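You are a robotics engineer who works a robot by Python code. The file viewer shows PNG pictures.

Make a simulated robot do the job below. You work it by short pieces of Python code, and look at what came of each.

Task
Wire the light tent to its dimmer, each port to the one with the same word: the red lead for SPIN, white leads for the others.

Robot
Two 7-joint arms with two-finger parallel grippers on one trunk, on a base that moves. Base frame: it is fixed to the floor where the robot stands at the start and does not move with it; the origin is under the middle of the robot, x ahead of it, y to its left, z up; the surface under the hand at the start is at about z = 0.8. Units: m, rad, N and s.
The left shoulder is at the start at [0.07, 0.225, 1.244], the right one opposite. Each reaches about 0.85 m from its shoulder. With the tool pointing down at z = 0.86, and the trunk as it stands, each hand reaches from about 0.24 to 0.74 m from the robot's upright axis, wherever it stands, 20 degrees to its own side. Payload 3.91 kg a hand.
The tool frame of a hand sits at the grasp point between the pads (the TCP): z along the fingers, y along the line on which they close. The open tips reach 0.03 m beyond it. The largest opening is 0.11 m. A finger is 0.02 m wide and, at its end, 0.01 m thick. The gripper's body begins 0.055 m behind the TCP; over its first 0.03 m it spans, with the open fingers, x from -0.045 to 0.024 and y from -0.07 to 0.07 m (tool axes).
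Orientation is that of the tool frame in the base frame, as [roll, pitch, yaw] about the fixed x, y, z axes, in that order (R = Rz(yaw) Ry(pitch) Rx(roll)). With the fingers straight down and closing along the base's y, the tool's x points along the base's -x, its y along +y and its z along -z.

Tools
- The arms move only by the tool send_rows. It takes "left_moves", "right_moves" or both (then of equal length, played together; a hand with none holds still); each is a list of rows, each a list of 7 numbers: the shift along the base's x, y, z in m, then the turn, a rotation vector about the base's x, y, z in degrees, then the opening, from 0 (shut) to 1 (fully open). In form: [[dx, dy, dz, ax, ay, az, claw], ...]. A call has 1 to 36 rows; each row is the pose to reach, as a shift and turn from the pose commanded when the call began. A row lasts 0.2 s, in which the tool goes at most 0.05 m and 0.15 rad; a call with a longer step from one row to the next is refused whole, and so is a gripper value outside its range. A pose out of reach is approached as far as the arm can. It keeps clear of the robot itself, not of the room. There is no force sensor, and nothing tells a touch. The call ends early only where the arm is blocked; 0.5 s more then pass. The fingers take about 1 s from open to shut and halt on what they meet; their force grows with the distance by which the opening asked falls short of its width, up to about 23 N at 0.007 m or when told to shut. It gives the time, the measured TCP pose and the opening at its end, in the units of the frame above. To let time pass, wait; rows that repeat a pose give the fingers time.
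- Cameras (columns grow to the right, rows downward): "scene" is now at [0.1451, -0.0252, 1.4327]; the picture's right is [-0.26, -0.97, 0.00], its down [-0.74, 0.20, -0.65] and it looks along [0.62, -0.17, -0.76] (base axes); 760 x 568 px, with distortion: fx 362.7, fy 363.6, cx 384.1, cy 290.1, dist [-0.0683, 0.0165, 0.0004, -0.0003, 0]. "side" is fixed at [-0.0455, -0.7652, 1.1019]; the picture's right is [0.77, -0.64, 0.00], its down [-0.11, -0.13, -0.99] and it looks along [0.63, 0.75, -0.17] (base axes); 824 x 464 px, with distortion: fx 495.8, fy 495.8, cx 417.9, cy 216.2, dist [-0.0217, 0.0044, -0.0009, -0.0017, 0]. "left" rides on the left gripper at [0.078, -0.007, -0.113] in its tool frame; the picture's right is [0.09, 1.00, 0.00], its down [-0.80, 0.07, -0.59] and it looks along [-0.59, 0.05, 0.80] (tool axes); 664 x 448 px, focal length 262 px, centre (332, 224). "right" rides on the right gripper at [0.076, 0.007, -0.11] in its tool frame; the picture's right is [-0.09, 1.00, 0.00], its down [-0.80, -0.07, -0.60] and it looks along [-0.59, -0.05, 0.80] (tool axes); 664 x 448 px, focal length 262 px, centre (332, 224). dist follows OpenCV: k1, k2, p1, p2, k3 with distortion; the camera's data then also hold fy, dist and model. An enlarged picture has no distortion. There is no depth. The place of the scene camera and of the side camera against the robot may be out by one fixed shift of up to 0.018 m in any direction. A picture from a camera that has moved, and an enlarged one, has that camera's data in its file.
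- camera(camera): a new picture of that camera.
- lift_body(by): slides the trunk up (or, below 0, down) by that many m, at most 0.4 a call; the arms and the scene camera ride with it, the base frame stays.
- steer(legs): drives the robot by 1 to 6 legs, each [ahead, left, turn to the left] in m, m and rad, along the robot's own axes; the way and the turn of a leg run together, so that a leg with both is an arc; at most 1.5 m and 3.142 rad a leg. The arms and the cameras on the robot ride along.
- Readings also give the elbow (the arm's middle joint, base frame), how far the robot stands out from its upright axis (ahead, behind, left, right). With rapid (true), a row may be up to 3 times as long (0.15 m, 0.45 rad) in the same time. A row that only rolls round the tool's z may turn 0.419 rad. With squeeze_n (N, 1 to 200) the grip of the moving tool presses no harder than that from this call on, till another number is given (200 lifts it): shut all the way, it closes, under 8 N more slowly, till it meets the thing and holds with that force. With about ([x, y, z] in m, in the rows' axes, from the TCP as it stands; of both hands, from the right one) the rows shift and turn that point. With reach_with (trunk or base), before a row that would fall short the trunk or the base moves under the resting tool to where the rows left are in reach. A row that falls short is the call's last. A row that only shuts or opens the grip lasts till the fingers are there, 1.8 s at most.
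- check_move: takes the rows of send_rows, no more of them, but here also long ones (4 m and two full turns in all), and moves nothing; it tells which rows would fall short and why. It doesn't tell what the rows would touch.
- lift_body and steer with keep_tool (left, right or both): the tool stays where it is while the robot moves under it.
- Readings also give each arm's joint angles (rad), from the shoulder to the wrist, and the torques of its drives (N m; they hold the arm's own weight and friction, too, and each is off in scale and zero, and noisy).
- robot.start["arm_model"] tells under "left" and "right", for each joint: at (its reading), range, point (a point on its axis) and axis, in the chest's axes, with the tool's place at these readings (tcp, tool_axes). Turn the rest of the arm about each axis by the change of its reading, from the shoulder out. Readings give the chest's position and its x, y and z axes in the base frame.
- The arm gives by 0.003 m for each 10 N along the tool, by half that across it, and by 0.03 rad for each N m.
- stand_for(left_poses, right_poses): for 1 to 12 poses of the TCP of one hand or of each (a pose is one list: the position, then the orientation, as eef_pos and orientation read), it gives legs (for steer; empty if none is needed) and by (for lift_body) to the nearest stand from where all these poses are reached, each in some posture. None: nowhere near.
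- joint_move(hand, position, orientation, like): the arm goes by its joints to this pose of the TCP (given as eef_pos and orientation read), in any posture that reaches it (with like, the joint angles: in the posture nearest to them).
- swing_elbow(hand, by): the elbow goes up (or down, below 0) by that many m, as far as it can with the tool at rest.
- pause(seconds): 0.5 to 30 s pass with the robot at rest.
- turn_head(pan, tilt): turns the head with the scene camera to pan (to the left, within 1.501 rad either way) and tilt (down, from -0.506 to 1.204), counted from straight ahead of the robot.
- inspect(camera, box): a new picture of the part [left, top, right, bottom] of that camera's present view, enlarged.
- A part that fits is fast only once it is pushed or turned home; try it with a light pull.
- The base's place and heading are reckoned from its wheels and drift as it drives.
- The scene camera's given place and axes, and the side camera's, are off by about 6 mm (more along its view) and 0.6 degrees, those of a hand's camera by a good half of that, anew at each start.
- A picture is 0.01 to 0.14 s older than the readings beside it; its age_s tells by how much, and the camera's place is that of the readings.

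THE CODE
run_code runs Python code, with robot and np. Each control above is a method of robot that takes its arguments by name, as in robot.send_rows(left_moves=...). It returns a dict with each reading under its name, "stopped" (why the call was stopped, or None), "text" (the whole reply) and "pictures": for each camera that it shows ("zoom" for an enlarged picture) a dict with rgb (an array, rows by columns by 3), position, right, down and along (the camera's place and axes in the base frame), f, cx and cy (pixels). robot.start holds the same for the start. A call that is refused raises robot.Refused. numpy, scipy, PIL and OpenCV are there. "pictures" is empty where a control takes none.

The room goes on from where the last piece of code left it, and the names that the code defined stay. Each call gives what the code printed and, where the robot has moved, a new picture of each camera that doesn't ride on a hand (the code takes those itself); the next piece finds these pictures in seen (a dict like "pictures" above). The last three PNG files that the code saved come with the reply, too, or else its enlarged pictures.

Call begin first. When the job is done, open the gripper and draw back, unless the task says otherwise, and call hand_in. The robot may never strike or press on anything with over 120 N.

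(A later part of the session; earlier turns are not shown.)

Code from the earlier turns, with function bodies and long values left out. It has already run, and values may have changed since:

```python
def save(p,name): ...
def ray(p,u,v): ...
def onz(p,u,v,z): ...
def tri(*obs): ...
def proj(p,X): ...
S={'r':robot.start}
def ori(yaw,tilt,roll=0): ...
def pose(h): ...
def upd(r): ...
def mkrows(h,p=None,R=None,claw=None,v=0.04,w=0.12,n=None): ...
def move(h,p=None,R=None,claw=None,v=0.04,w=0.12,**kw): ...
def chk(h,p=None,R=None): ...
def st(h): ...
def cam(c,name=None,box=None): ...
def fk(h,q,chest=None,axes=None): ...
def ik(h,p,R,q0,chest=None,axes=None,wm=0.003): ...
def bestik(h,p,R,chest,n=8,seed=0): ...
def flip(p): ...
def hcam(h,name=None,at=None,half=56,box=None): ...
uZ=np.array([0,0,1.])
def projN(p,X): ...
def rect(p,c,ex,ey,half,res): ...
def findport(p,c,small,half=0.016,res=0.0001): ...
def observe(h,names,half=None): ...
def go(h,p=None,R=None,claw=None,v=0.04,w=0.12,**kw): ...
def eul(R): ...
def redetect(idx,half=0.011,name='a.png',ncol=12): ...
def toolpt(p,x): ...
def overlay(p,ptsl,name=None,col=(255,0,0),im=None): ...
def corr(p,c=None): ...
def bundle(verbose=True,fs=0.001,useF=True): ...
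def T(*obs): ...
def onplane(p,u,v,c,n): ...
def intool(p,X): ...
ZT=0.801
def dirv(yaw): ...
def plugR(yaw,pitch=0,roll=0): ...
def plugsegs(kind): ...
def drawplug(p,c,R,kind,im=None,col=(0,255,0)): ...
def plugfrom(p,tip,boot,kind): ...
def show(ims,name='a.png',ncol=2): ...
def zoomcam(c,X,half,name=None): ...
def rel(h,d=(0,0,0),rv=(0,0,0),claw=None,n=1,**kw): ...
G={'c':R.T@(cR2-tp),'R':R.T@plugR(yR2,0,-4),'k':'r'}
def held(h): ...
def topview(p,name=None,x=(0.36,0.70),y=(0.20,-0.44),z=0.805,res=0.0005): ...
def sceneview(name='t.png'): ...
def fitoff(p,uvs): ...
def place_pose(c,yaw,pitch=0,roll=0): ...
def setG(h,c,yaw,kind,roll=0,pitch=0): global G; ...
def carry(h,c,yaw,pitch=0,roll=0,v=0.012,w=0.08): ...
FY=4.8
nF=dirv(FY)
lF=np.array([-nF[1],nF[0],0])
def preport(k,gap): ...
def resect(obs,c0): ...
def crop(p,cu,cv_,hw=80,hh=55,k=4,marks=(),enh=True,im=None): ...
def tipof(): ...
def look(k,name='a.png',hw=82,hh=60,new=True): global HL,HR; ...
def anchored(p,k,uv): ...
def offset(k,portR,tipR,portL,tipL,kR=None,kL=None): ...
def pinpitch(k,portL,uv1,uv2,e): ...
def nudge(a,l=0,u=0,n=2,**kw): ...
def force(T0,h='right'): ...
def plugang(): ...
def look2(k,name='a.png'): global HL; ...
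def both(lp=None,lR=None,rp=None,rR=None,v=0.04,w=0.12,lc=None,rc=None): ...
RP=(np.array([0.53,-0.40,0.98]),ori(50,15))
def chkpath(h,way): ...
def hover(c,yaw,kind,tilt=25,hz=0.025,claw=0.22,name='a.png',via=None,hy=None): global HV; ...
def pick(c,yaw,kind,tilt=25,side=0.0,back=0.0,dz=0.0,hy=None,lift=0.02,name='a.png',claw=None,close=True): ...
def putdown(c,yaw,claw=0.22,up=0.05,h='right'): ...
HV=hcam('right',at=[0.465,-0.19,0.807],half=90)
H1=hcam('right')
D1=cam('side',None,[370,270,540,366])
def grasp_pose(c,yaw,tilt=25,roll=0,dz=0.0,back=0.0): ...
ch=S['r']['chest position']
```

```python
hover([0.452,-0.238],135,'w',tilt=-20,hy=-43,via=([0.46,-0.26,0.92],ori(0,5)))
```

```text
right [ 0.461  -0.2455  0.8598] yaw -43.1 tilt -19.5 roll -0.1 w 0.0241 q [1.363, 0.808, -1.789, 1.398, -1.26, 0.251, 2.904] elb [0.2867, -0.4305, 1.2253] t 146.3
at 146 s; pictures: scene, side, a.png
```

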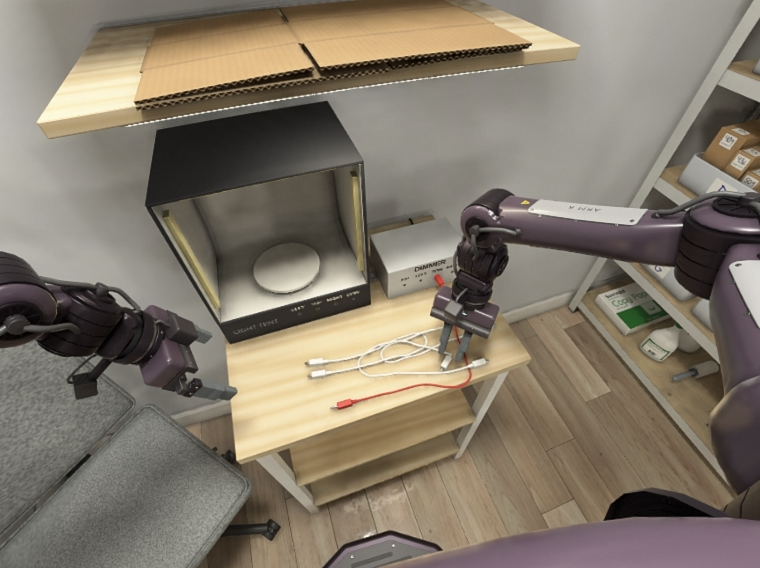

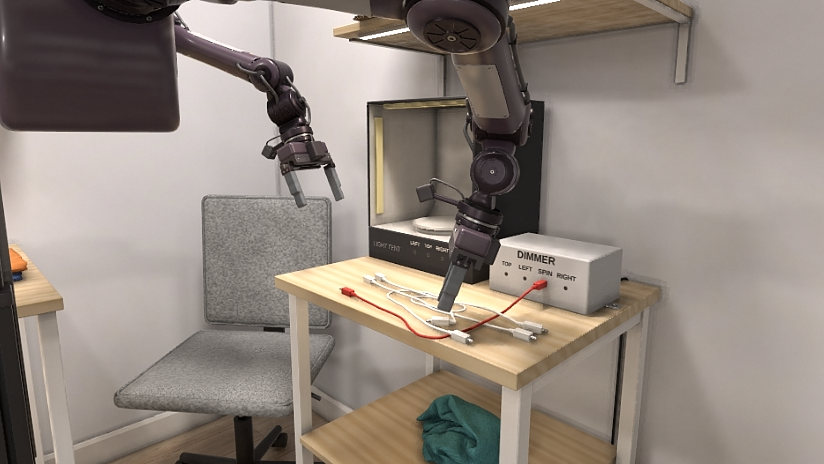

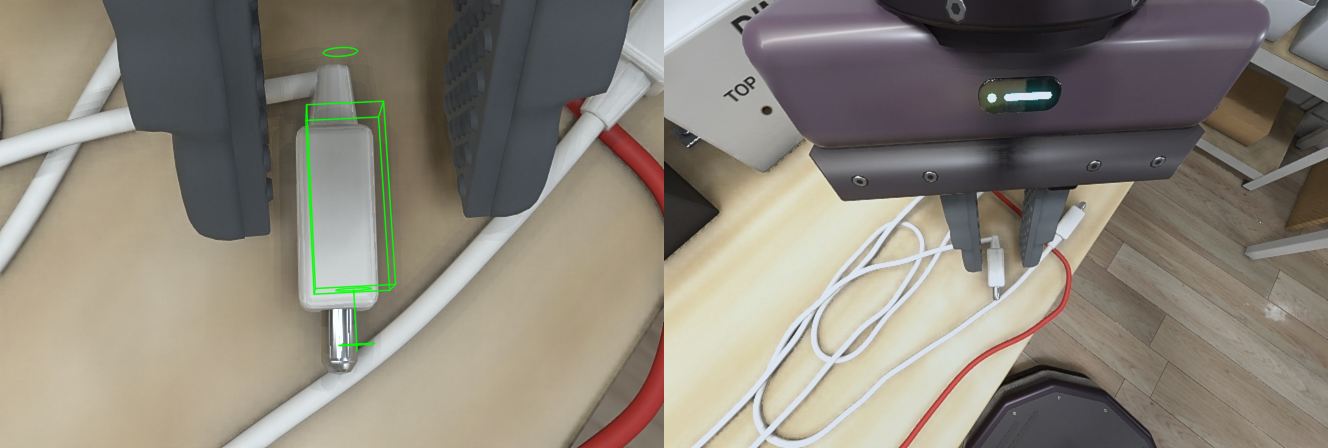

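```python
c,yaw=plugfrom(HV,(342,372),(333,67),'w')
pick(c,yaw,'w',tilt=-20,hy=yaw-180,back=-0.002,claw=0.2,side=0.001,lift=0.03)
```

```text
centre [ 0.4513 -0.2348  0.807 ] yaw 133.6 len 0.0474
right [ 0.4605 -0.2425  0.8349] yaw -46.2 tilt -19.9 roll 0.1 w 0.022 q [1.3, 0.789, -1.78, 1.353, -1.203, 0.239, 2.934] elb [0.2839, -0.4234, 1.2149] t 148.2
{'c': array([0.0016, 0.    , 0.0305]), 'R': array([[ 0.9401,  0.    , -0.341 ],
       [ 0.    ,  1.    ,  0.    ],
       [ 0.341 ,  0.    ,  0.9401]]), 'k': 'w'}
right [ 0.4607 -0.2418  0.864 ] yaw -46.2 tilt -19.9 roll 0.1 w 0.0112 q [1.365, 0.824, -1.782, 1.422, -1.244, 0.257, 2.971] elb [0.2827, -0.43, 1.2251] t 150.7
at 151 s; pictures: scene, side, a.png
```

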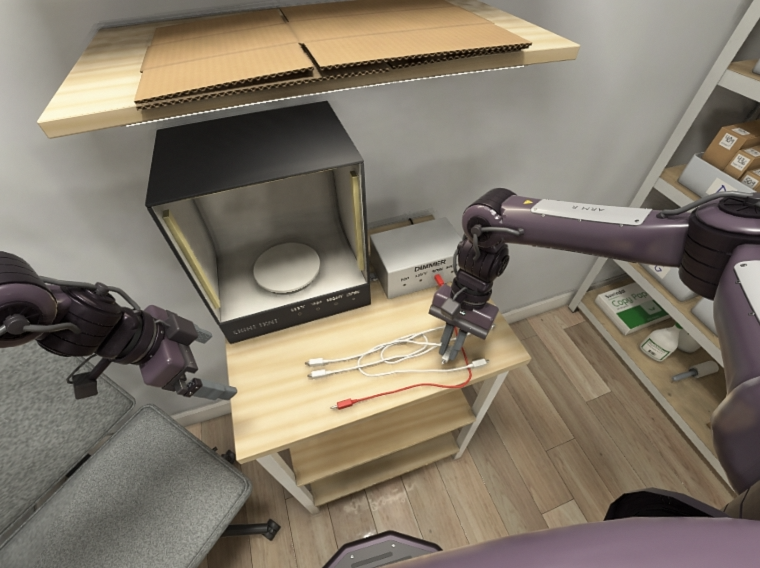

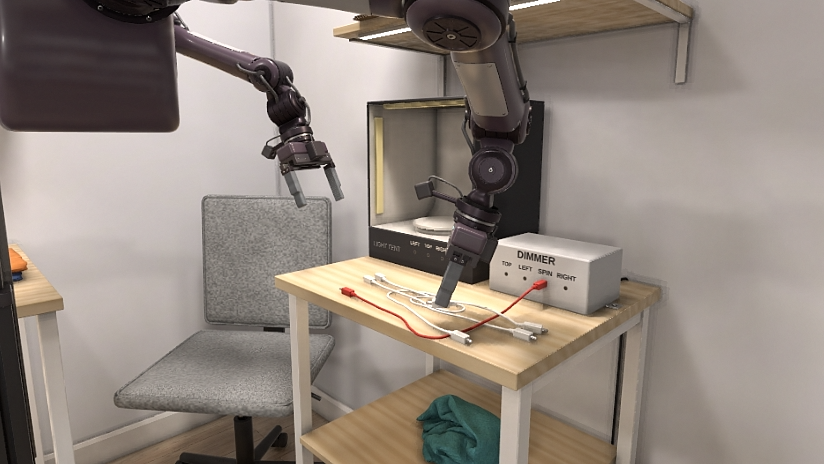

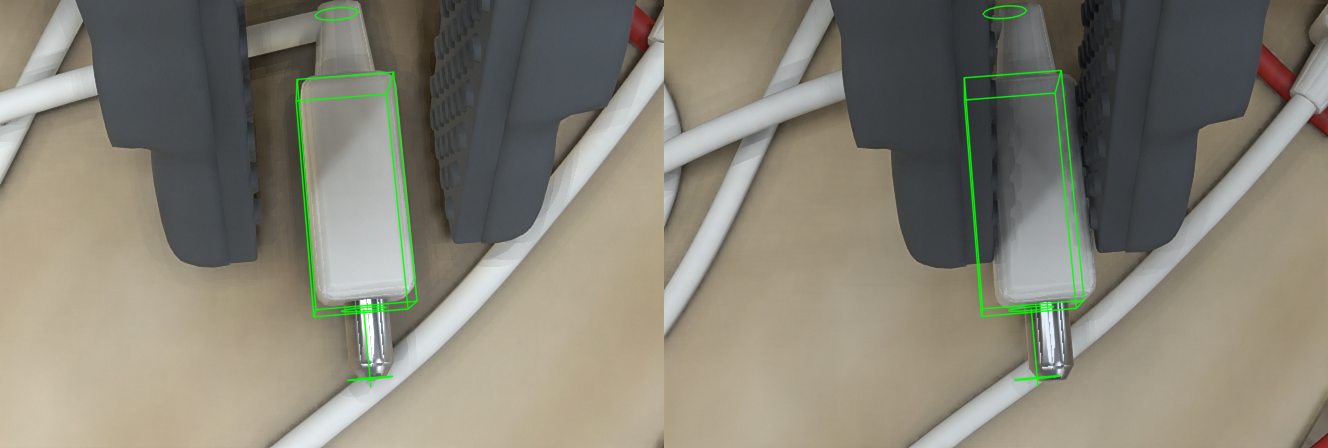

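```python
carry('right',[0.452,-0.258,0.84],190,w=0.1)
carry('right',[0.475,-0.268,0.84],245,w=0.1)
carry('right',[0.53,-0.245,0.84],280,w=0.1)
carry('right',[0.555,-0.19,0.835],310);st('right')
H1=hcam('right');D1=cam('side',None,[330,240,585,383]);show([H1,D1],'b.png');sceneview('a.png');
```

```text
Traceback (most recent call last):
  File "code62", line 2, in <module>
    carry('right',[0.452,-0.258,0.84],190,w=0.1)
    ~~~~~^^^^^^^^^^^^^^^^^^^^^^^^^^^^^^^^^^^^^^^
  File "code34", line 3, in carry
    p,R=place_pose(c,yaw,pitch,roll);return go(h,p,R,v=v,w=w)
                                            ~~^^^^^^^^^^^^^^^
  File "code10", line 30, in go
    if 'every row is in reach' not in t: raise RuntimeError(t)
                                         ^^^^^^^^^^^^^^^^^^^^^
RuntimeError: right hand would fall short: row 17, 18, 19, 20, 21, 22, 23, 24, 25, 26, 27, 28, 29, 30, 31, 32 (row 17: the arm would meet the robot's body; short by 0.001 m and 0.07 rad; the last pose is in reach with the trunk moved by -0.4 m; with reach_with the robot looks for a place from which the rows are in reach)
at 151 s; pictures: scene, side
```

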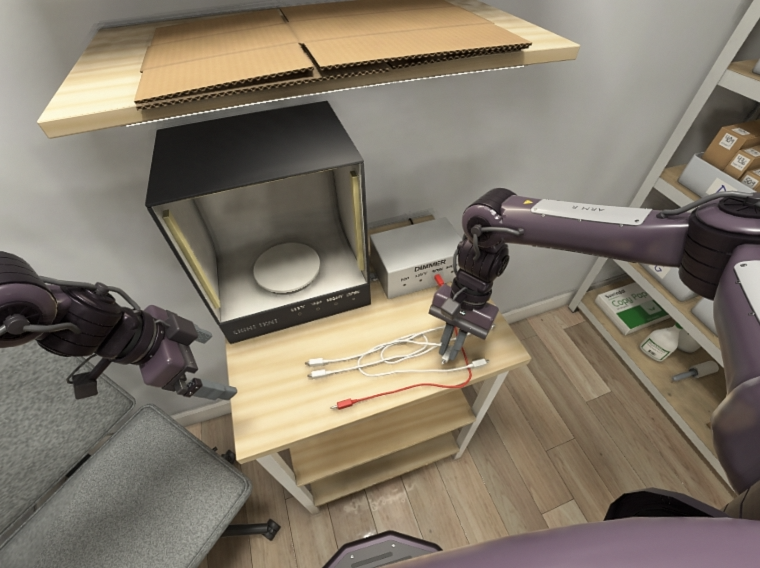

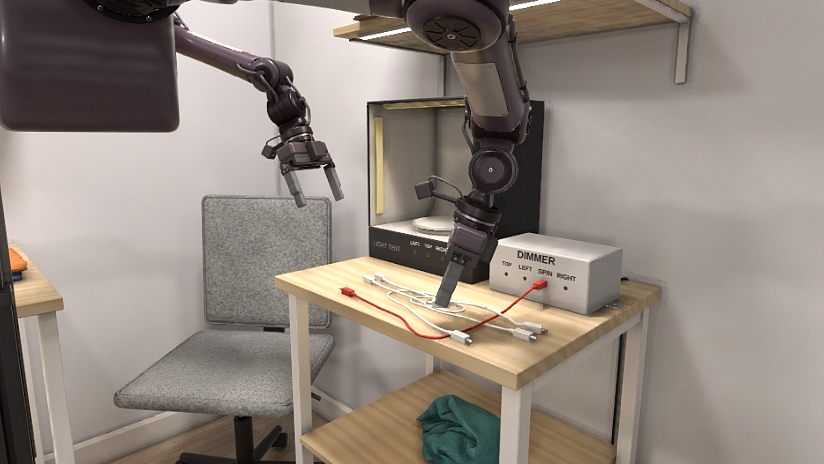

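```python
def setG(h,c,yaw,kind,roll=0,pitch=0):
    global G
    tp,R=pose(h);ct=R.T@(c-tp);ct[1]=0
    a=R.T@plugR(yaw,pitch)[:,0];a[1]=0;a/=np.linalg.norm(a);y=np.array([0,1.,0])
    if (R@np.cross(a,y))[2]<0: y=-y
    G={'c':ct,'R':np.c_[a,y,np.cross(a,y)],'k':kind};print(G)
G['R']=G['R']@np.diag([1,-1,-1.])
def carry(h,c,yaw,pitch=0,roll=0,v=0.012,w=0.08):
    p,R=place_pose(c,yaw,pitch,roll)
    assert R[2,2]<-0.7
    return go(h,p,R,v=v,w=w)
carry('right',[0.452,-0.258,0.84],190,w=0.1)
carry('right',[0.475,-0.268,0.84],245,w=0.1)
carry('right',[0.53,-0.245,0.84],280,w=0.1)
carry('right',[0.555,-0.19,0.835],310);st('right')
H1=hcam('right');D1=cam('side',None,[330,240,585,383]);show([H1,D1],'b.png');sceneview('a.png');
```

```text
right [ 0.5498 -0.1806  0.8652] yaw 130.1 tilt -19.9 roll -0.1 w 0.0112 q [1.613, 0.356, -2.18, 1.429, -1.115, -0.204, 0.405] elb [0.3576, -0.3179, 1.271] t 161.4
at 161 s; pictures: scene, side, b.png, a.png
```

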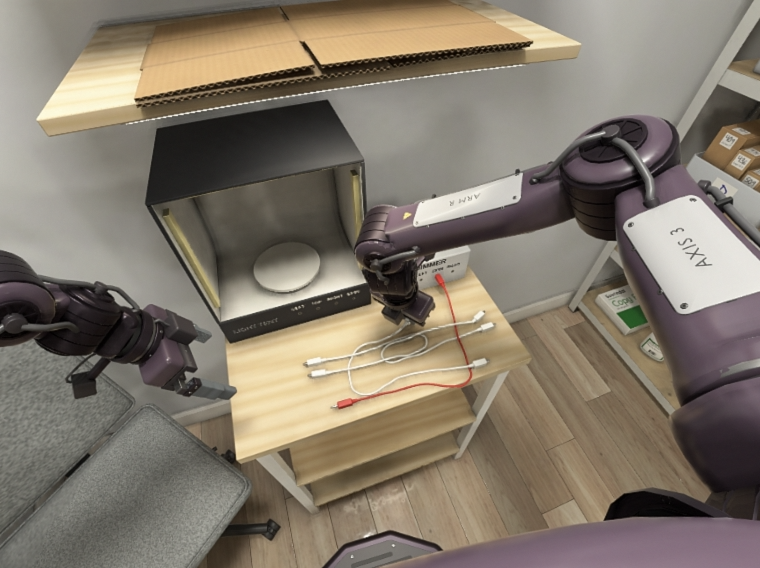

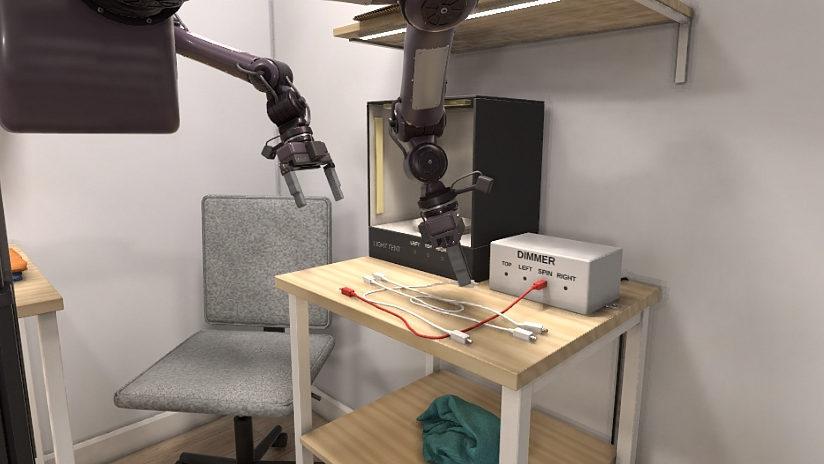

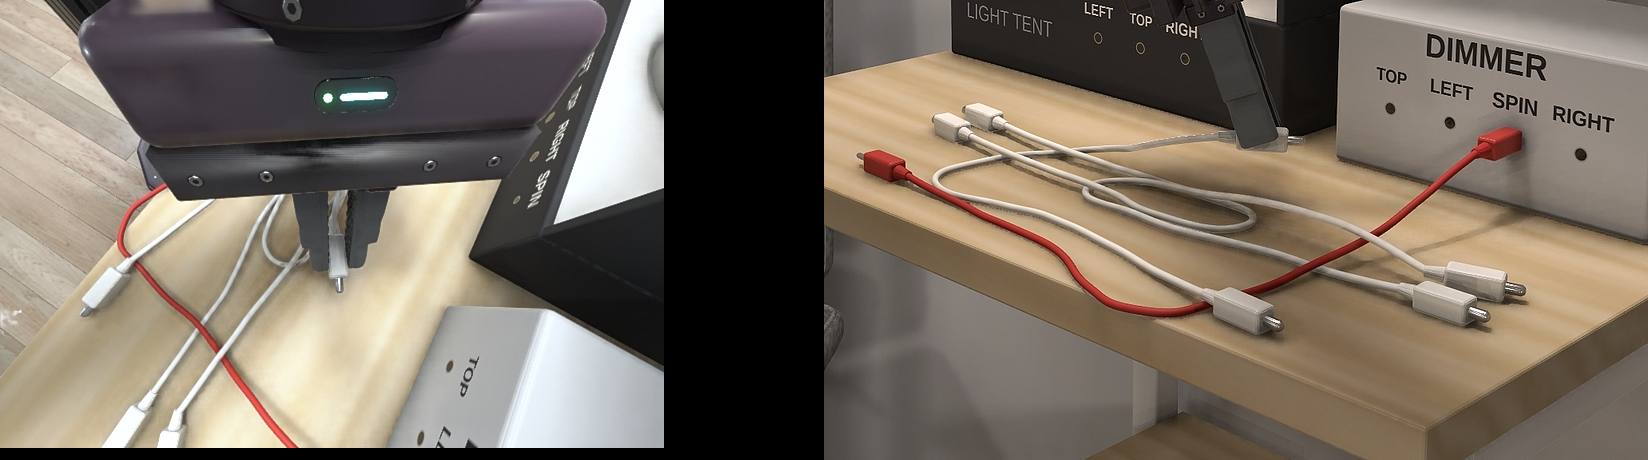

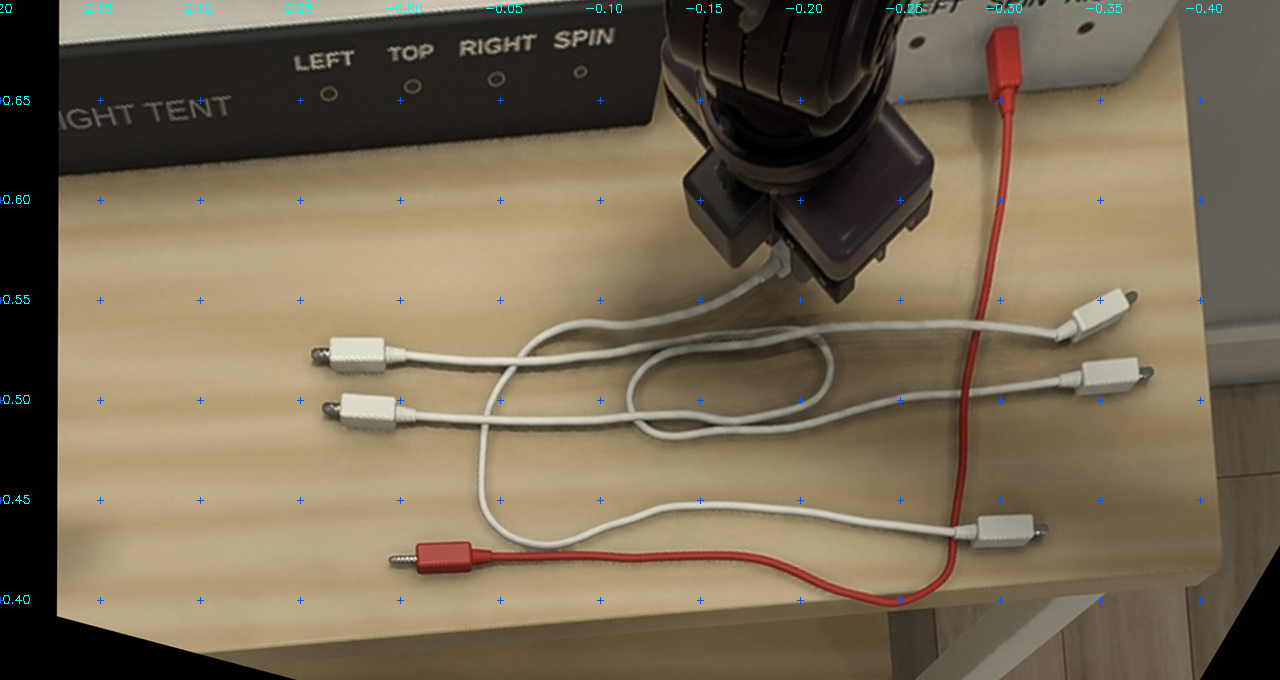

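```python
carry('right',[0.578,-0.175,0.83],338)
putdown([0.582,-0.172],340)
go('right',[0.52,-0.12,0.90],ori(120,0));go('right',[0.51,-0.02,0.90],ori(88,25));st('right')
hover([0.5215,0.022],87,'w')
```

```text
right [ 0.5705 -0.1693  0.8355] yaw 160.2 tilt -20.1 roll 0.0 w 0.0112 q [1.566, 0.407, -2.21, 1.422, -0.866, -0.265, -0.188] elb [0.3525, -0.3273, 1.2567] t 165.0
right [ 0.5093 -0.0199  0.8996] yaw 88.1 tilt 25.0 roll 0.1 w 0.0241 q [1.333, 0.513, -1.66, 1.487, -0.981, 0.056, 0.969] elb [0.3349, -0.3558, 1.2081] t 170.6
right [0.5197 0.0105 0.862 ] yaw 87.3 tilt 25.0 roll 0.3 w 0.0241 q [1.288, 0.379, -1.709, 1.325, -0.911, 0.056, 0.956] elb [0.345, -0.3183, 1.1896] t 172.8
at 173 s; pictures: scene, side, a.png
```

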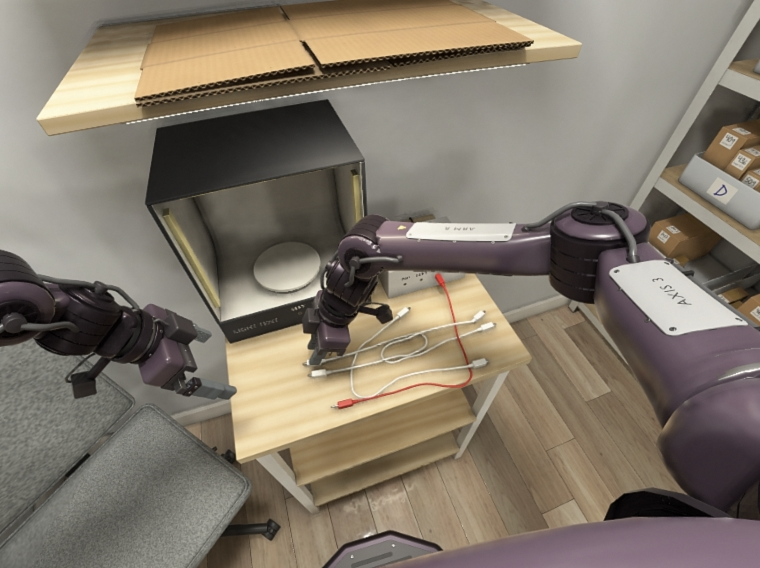

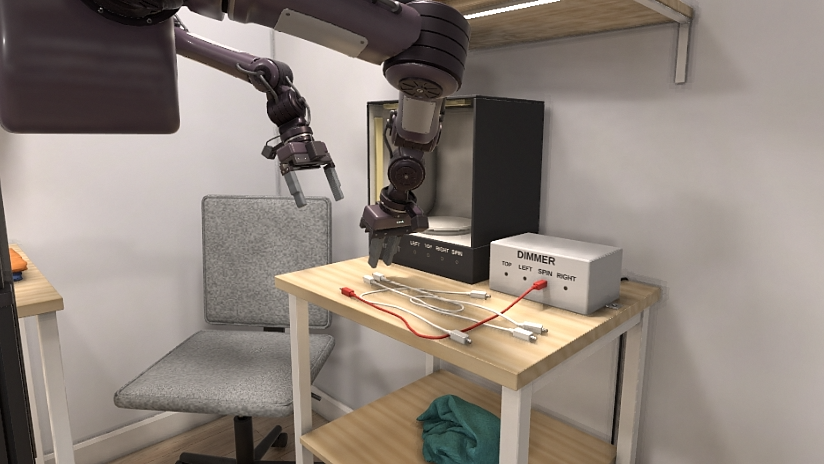

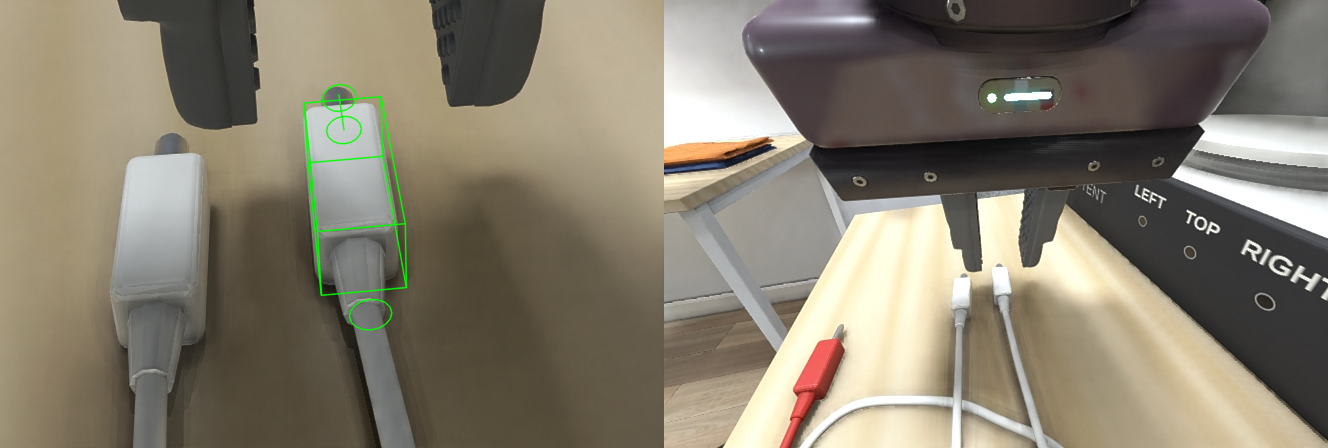

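```python
c,yaw=plugfrom(HV,(337,98),(364,310),'w')
pick(c,yaw,'w',side=-0.001,claw=0.19,lift=0.03,dz=-0.0003)
```

```text
centre [0.521  0.0219 0.807 ] yaw 86.5 len 0.0451
right [0.5191 0.0094 0.8343] yaw 86.4 tilt 24.8 roll 0.0 w 0.021 q [1.243, 0.363, -1.724, 1.283, -0.867, 0.033, 0.934] elb [0.3395, -0.3141, 1.1769] t 174.8
{'c': array([-0.002 ,  0.    ,  0.0295]), 'R': array([[-0.9085,  0.    , -0.4178],
       [ 0.    ,  1.    ,  0.    ],
       [ 0.4178,  0.    , -0.9085]]), 'k': 'w'}
right [0.5191 0.0088 0.8641] yaw 86.4 tilt 24.7 roll 0.0 w 0.0114 q [1.283, 0.393, -1.691, 1.347, -0.923, 0.03, 0.97] elb [0.3414, -0.3225, 1.1885] t 178.0
at 178 s; pictures: scene, side, a.png
```

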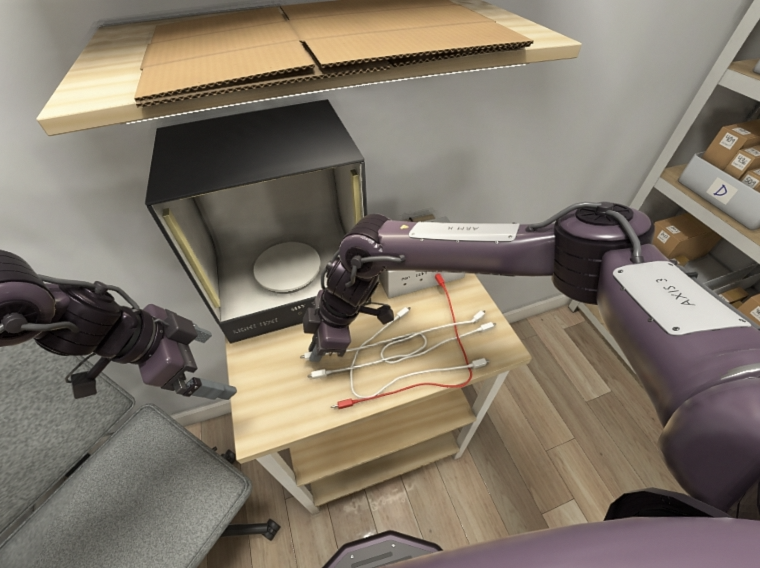

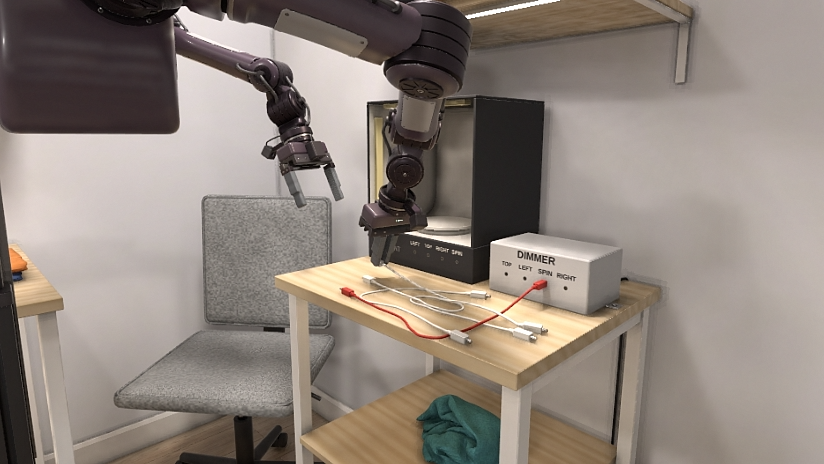

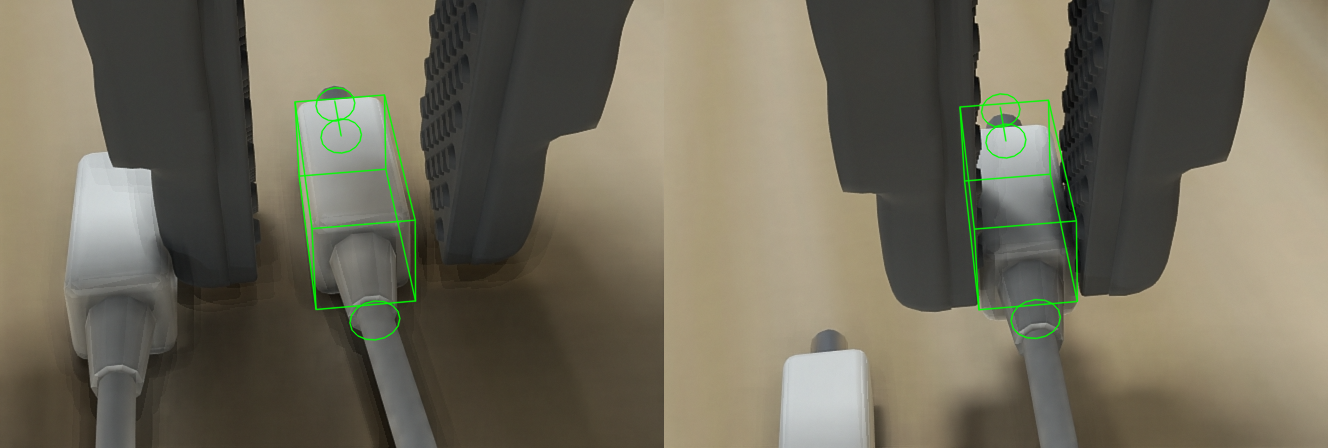

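```python
G['c']=np.array([0.0002,0,0.0302])
carry('right',[0.545,-0.04,0.842],72)
carry('right',[0.575,-0.11,0.845],45);st('right')
H1=hcam('right');D1=cam('side',None,[330,240,585,383]);show([H1,D1],'b.png');sceneview('a.png');
```

```text
right [ 0.5664 -0.1193  0.8729] yaw 45.0 tilt 24.6 roll 0.2 w 0.0114 q [1.223, 0.7, -1.585, 1.51, -0.871, -0.223, 1.461] elb [0.2999, -0.4027, 1.1927] t 182.3
at 183 s; pictures: scene, side, b.png, a.png
```

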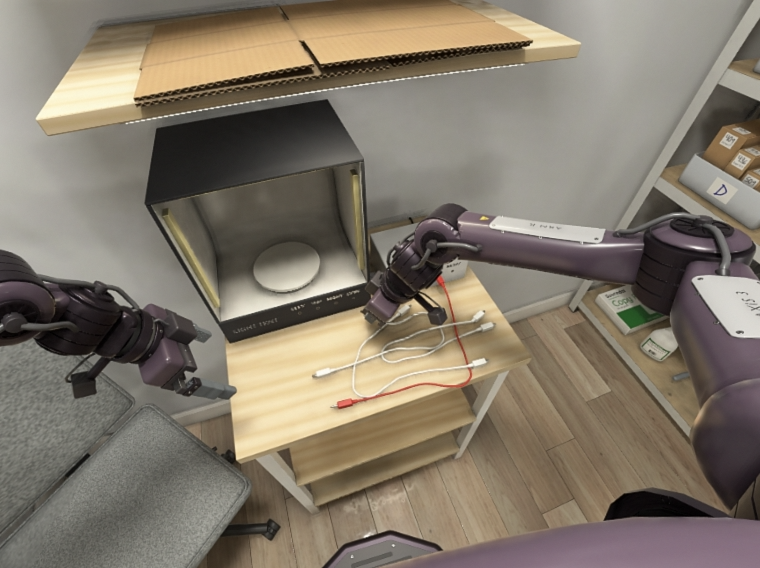

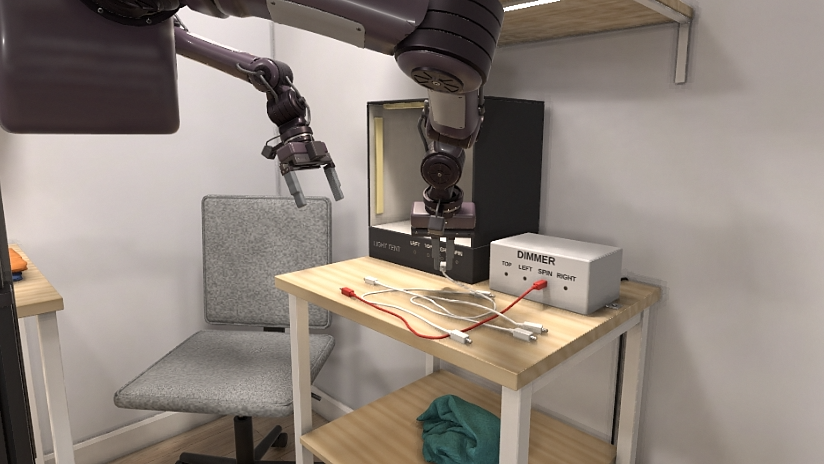

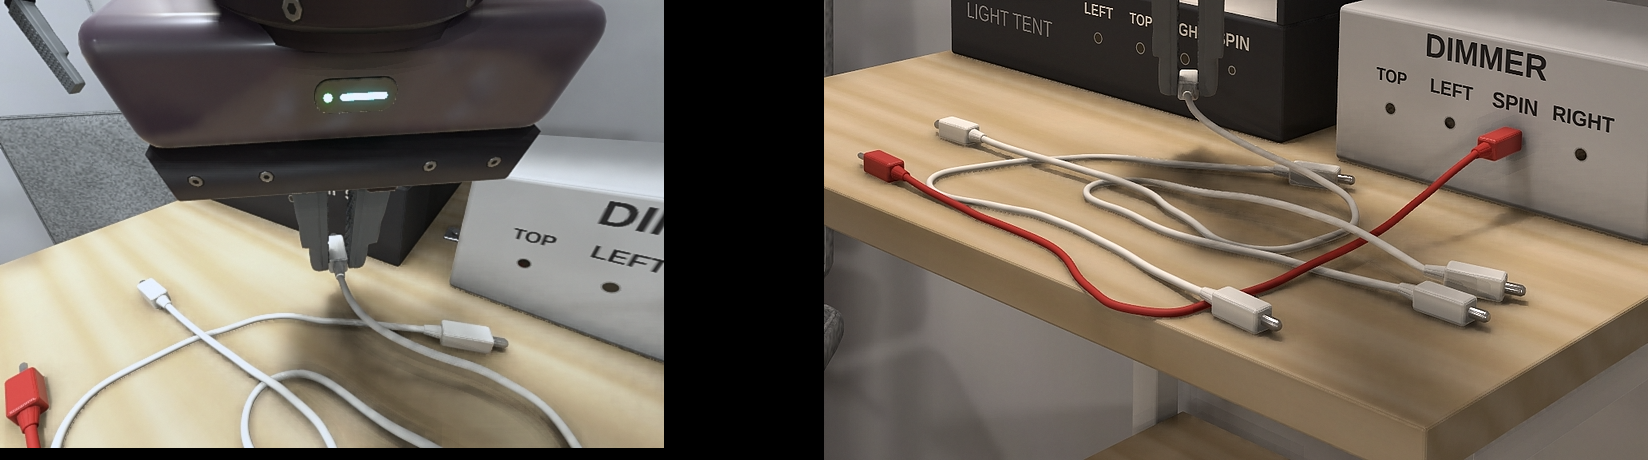

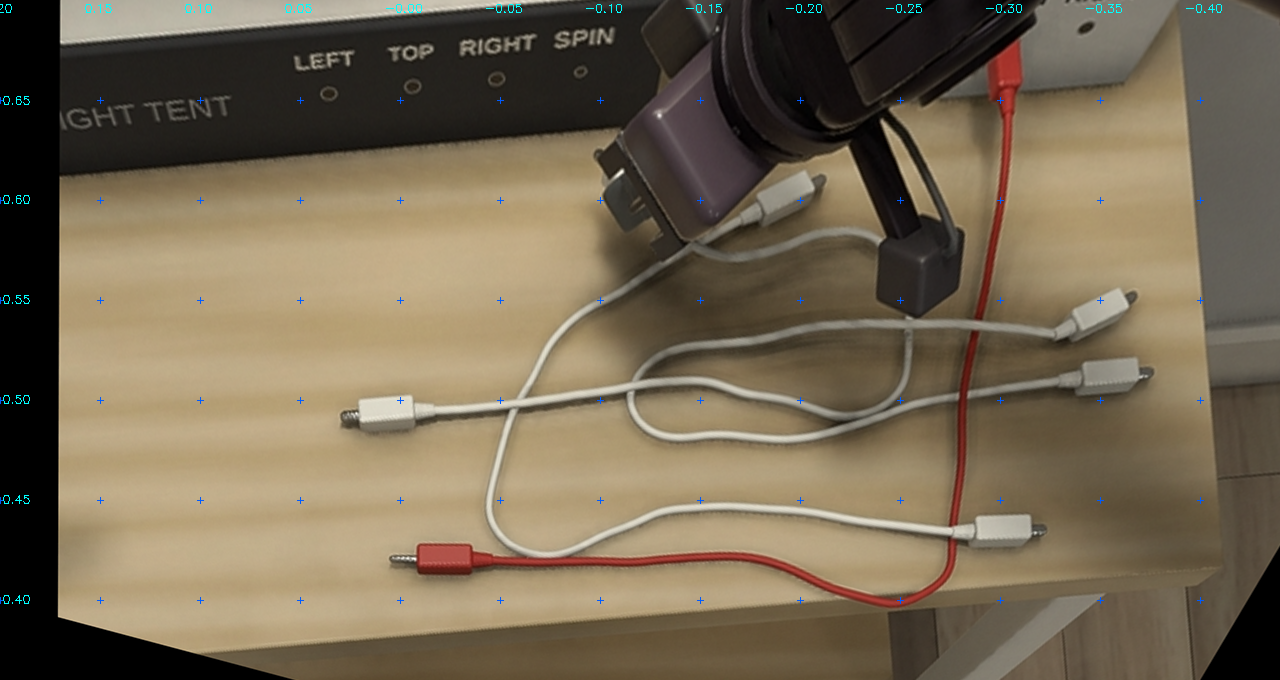

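```python
carry('right',[0.595,-0.18,0.845],20)
carry('right',preport('dLEFT',0.012),FY);st('right')
sceneview('t.png')
LD=(np.array([0.525,-0.04,0.915]),ori(-70,26))
go('left',*LD);st('left')
KP='dLEFT';look(KP,'a.png')
cam('side','b.png',[330,240,585,383]);
```

```text
right [ 0.5991 -0.2474  0.8704] yaw 5.1 tilt 24.7 roll 0.0 w 0.0114 q [1.154, 0.834, -1.484, 1.459, -0.89, -0.428, 1.918] elb [0.2674, -0.4322, 1.1853] t 186.3
left [ 0.5248 -0.0405  0.9122] yaw -70.1 tilt 26.1 roll -0.1 w 0.1099 q [1.614, 0.305, -2.042, 1.52, -0.658, 0.058, 1.593] elb [0.362, 0.2961, 1.273] t 188.0
port [346.6 150.7] tip [334.9 196.7]
crop origin 259 114 k 4
port [251.4 219.9] tip [298.4 226.7]
crop origin 193 163 k 4
at 188 s; pictures: scene, side, t.png, a.png, b.png
```

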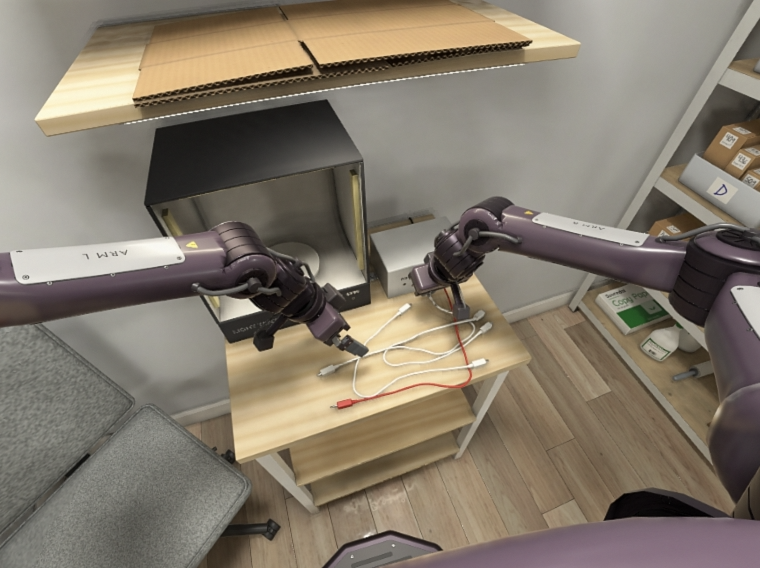

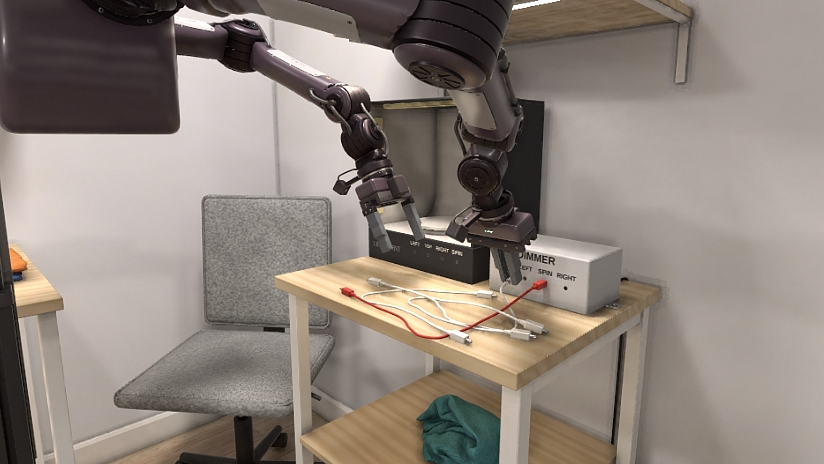

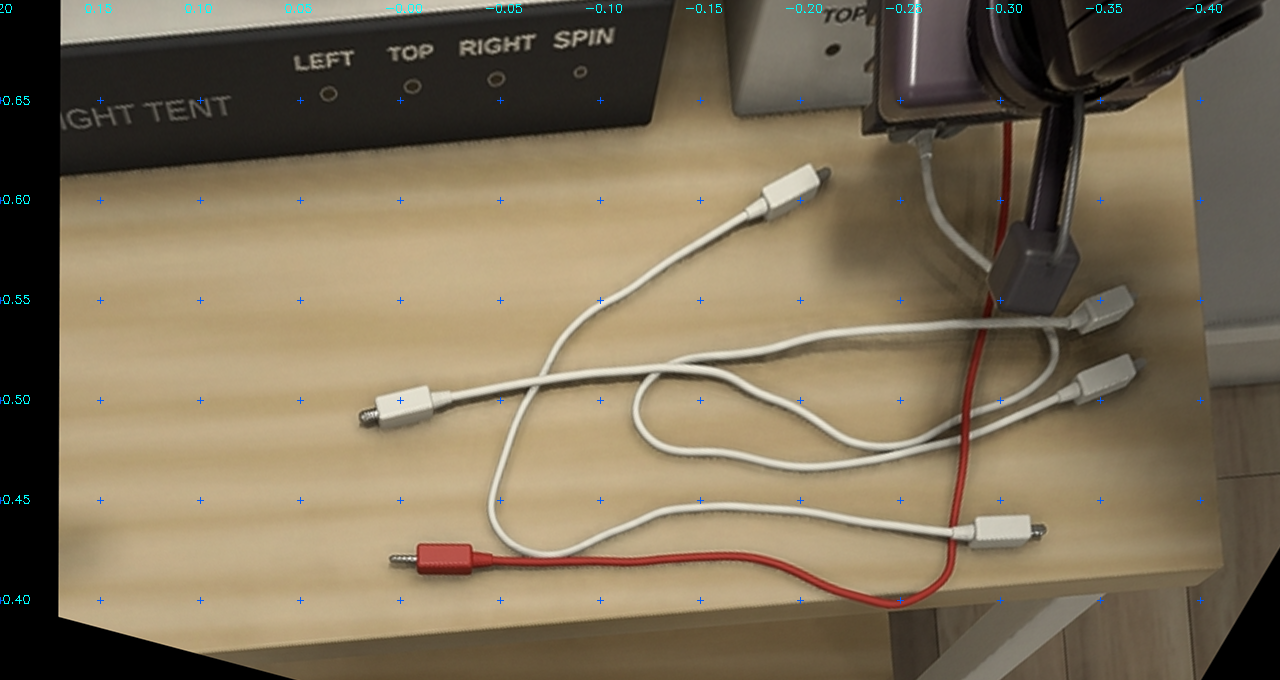

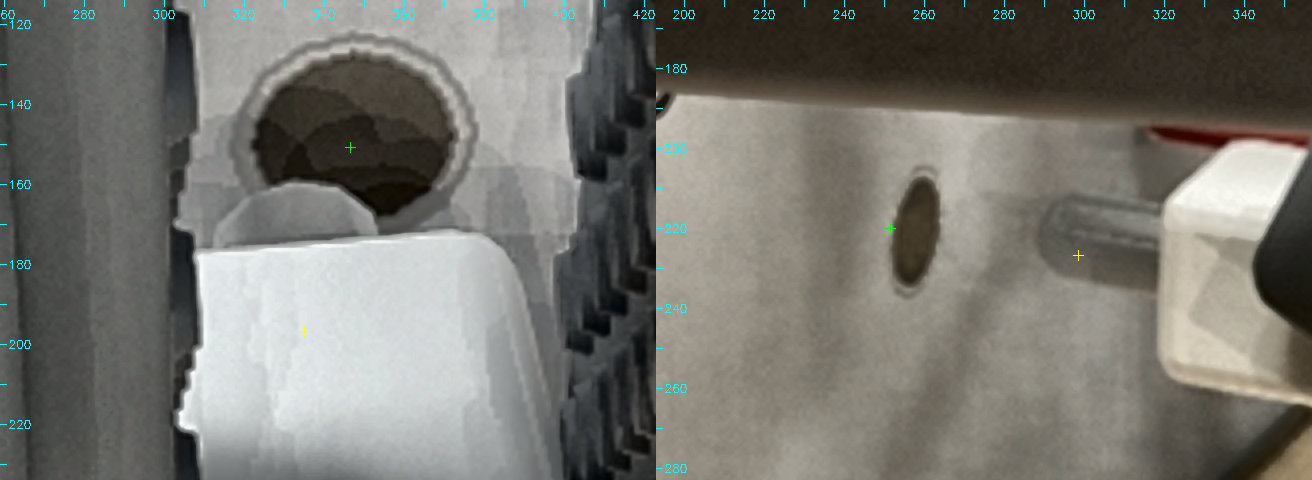

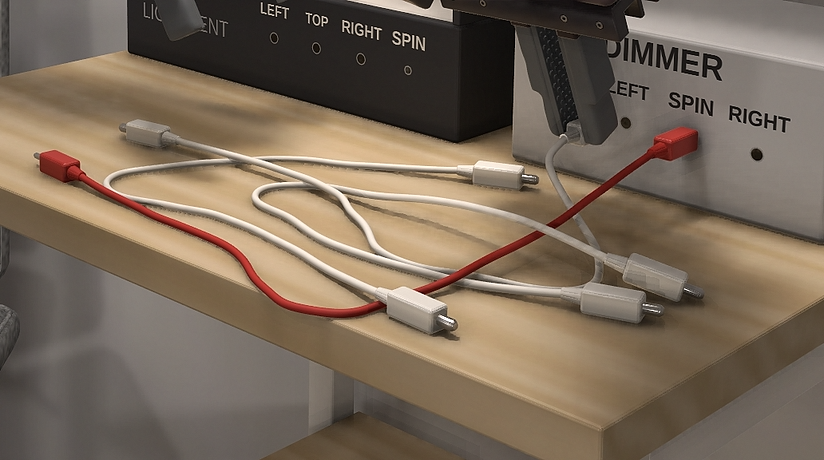

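```python
e=offset(KP,(347.5,148.5),(332,174),(258,220.5),(290,221))
pinpitch(KP,(258,220.5),(297,221.8),(318,224.5),e)
pinpitch(KP,(258,220.5),(325,260),(355,264),e+lF*0.006)
a,l,u=e@np.c_[nF,lF,uZ]*1000
nudge(-a-3,-l,-u);look(KP)
```

```text
tip - port: along -9.51 left 2.68 up 2.28 mm; res [0.0001, 0.0001]
pitch -2.5 deg
pitch -2.6 deg
port [349.7 147. ] tip [355.3 179.8]
crop origin 270 103 k 4
port [248.2 222.2] tip [267.  232.4]
crop origin 176 167 k 4
at 190 s; pictures: scene, side, a.png
```

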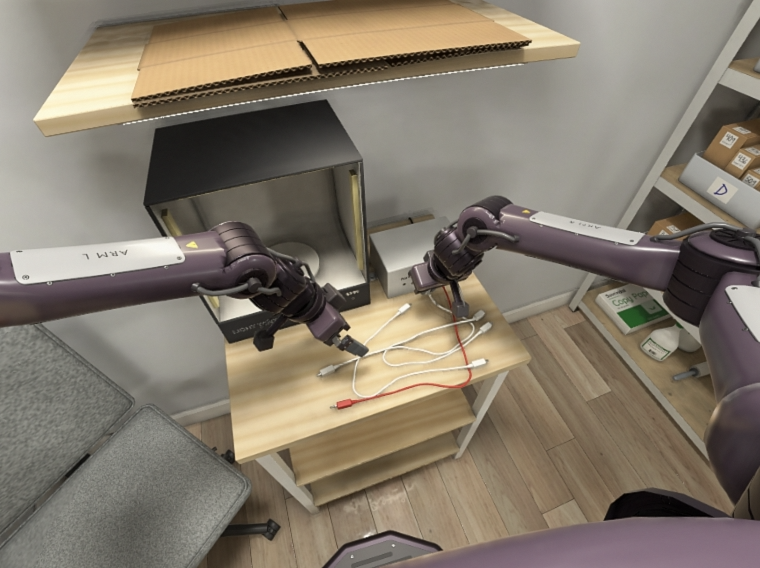

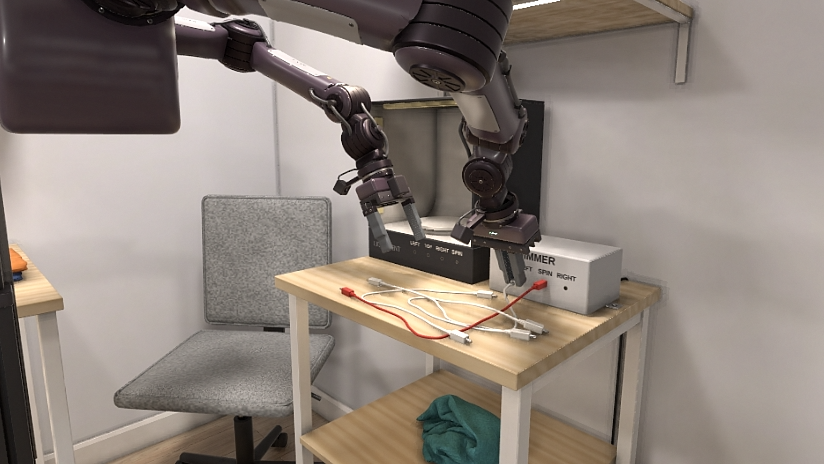

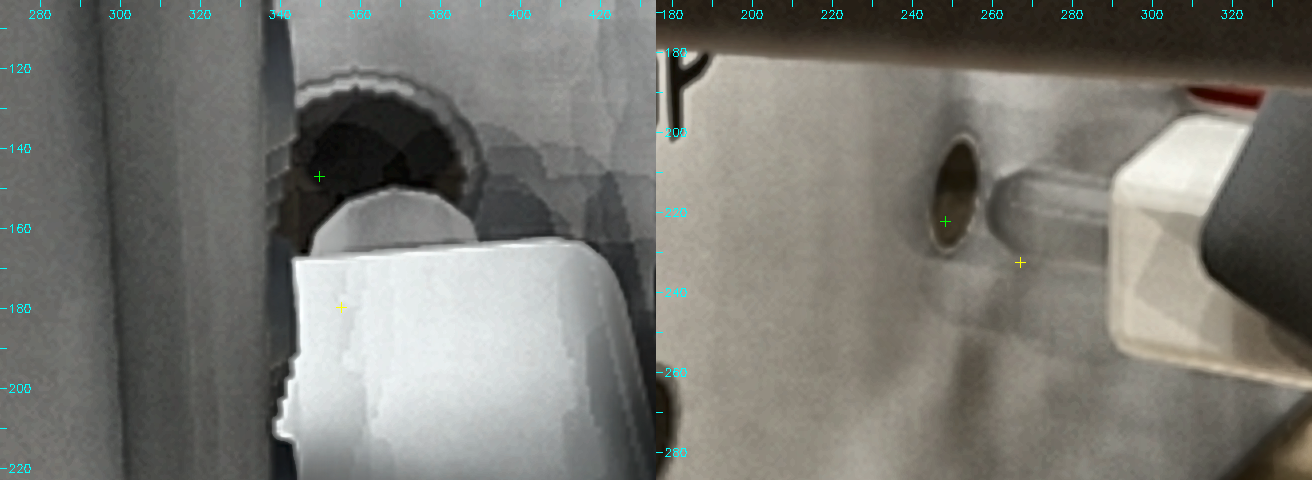

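```python
e=offset(KP,(360,147),(368,164.5),(250.5,215.5),(260.5,219.3))
a,l,u=e@np.c_[nF,lF,uZ]*1000
def adjust(a,l,u,dpitch=0,dyaw=0,n=2):
    tp,R=pose('right');ab=tipof()-tp
    return rel('right',(nF*a+lF*l+uZ*u)/1000,rv=-lF*dpitch+uZ*dyaw,n=n,about=[float(x) for x in ab])
adjust(0.5,-l,-u,dpitch=1.2);st('right');look(KP)
```

```text
tip - port: along -2.32 left -0.79 up -1.02 mm; res [0.0002, 0.0002]
right [ 0.6084 -0.2489  0.8661] yaw 5.2 tilt 25.9 roll 0.0 w 0.0114 q [1.162, 0.829, -1.508, 1.442, -0.848, -0.422, 1.904] elb [0.2699, -0.4332, 1.1862] t 190.5
port [347.1 148.9] tip [351.1 177.3]
crop origin 267 103 k 4
port [247.9 222.1] tip [261.2 232.6]
crop origin 173 167 k 4
at 191 s; pictures: scene, side, a.png
```

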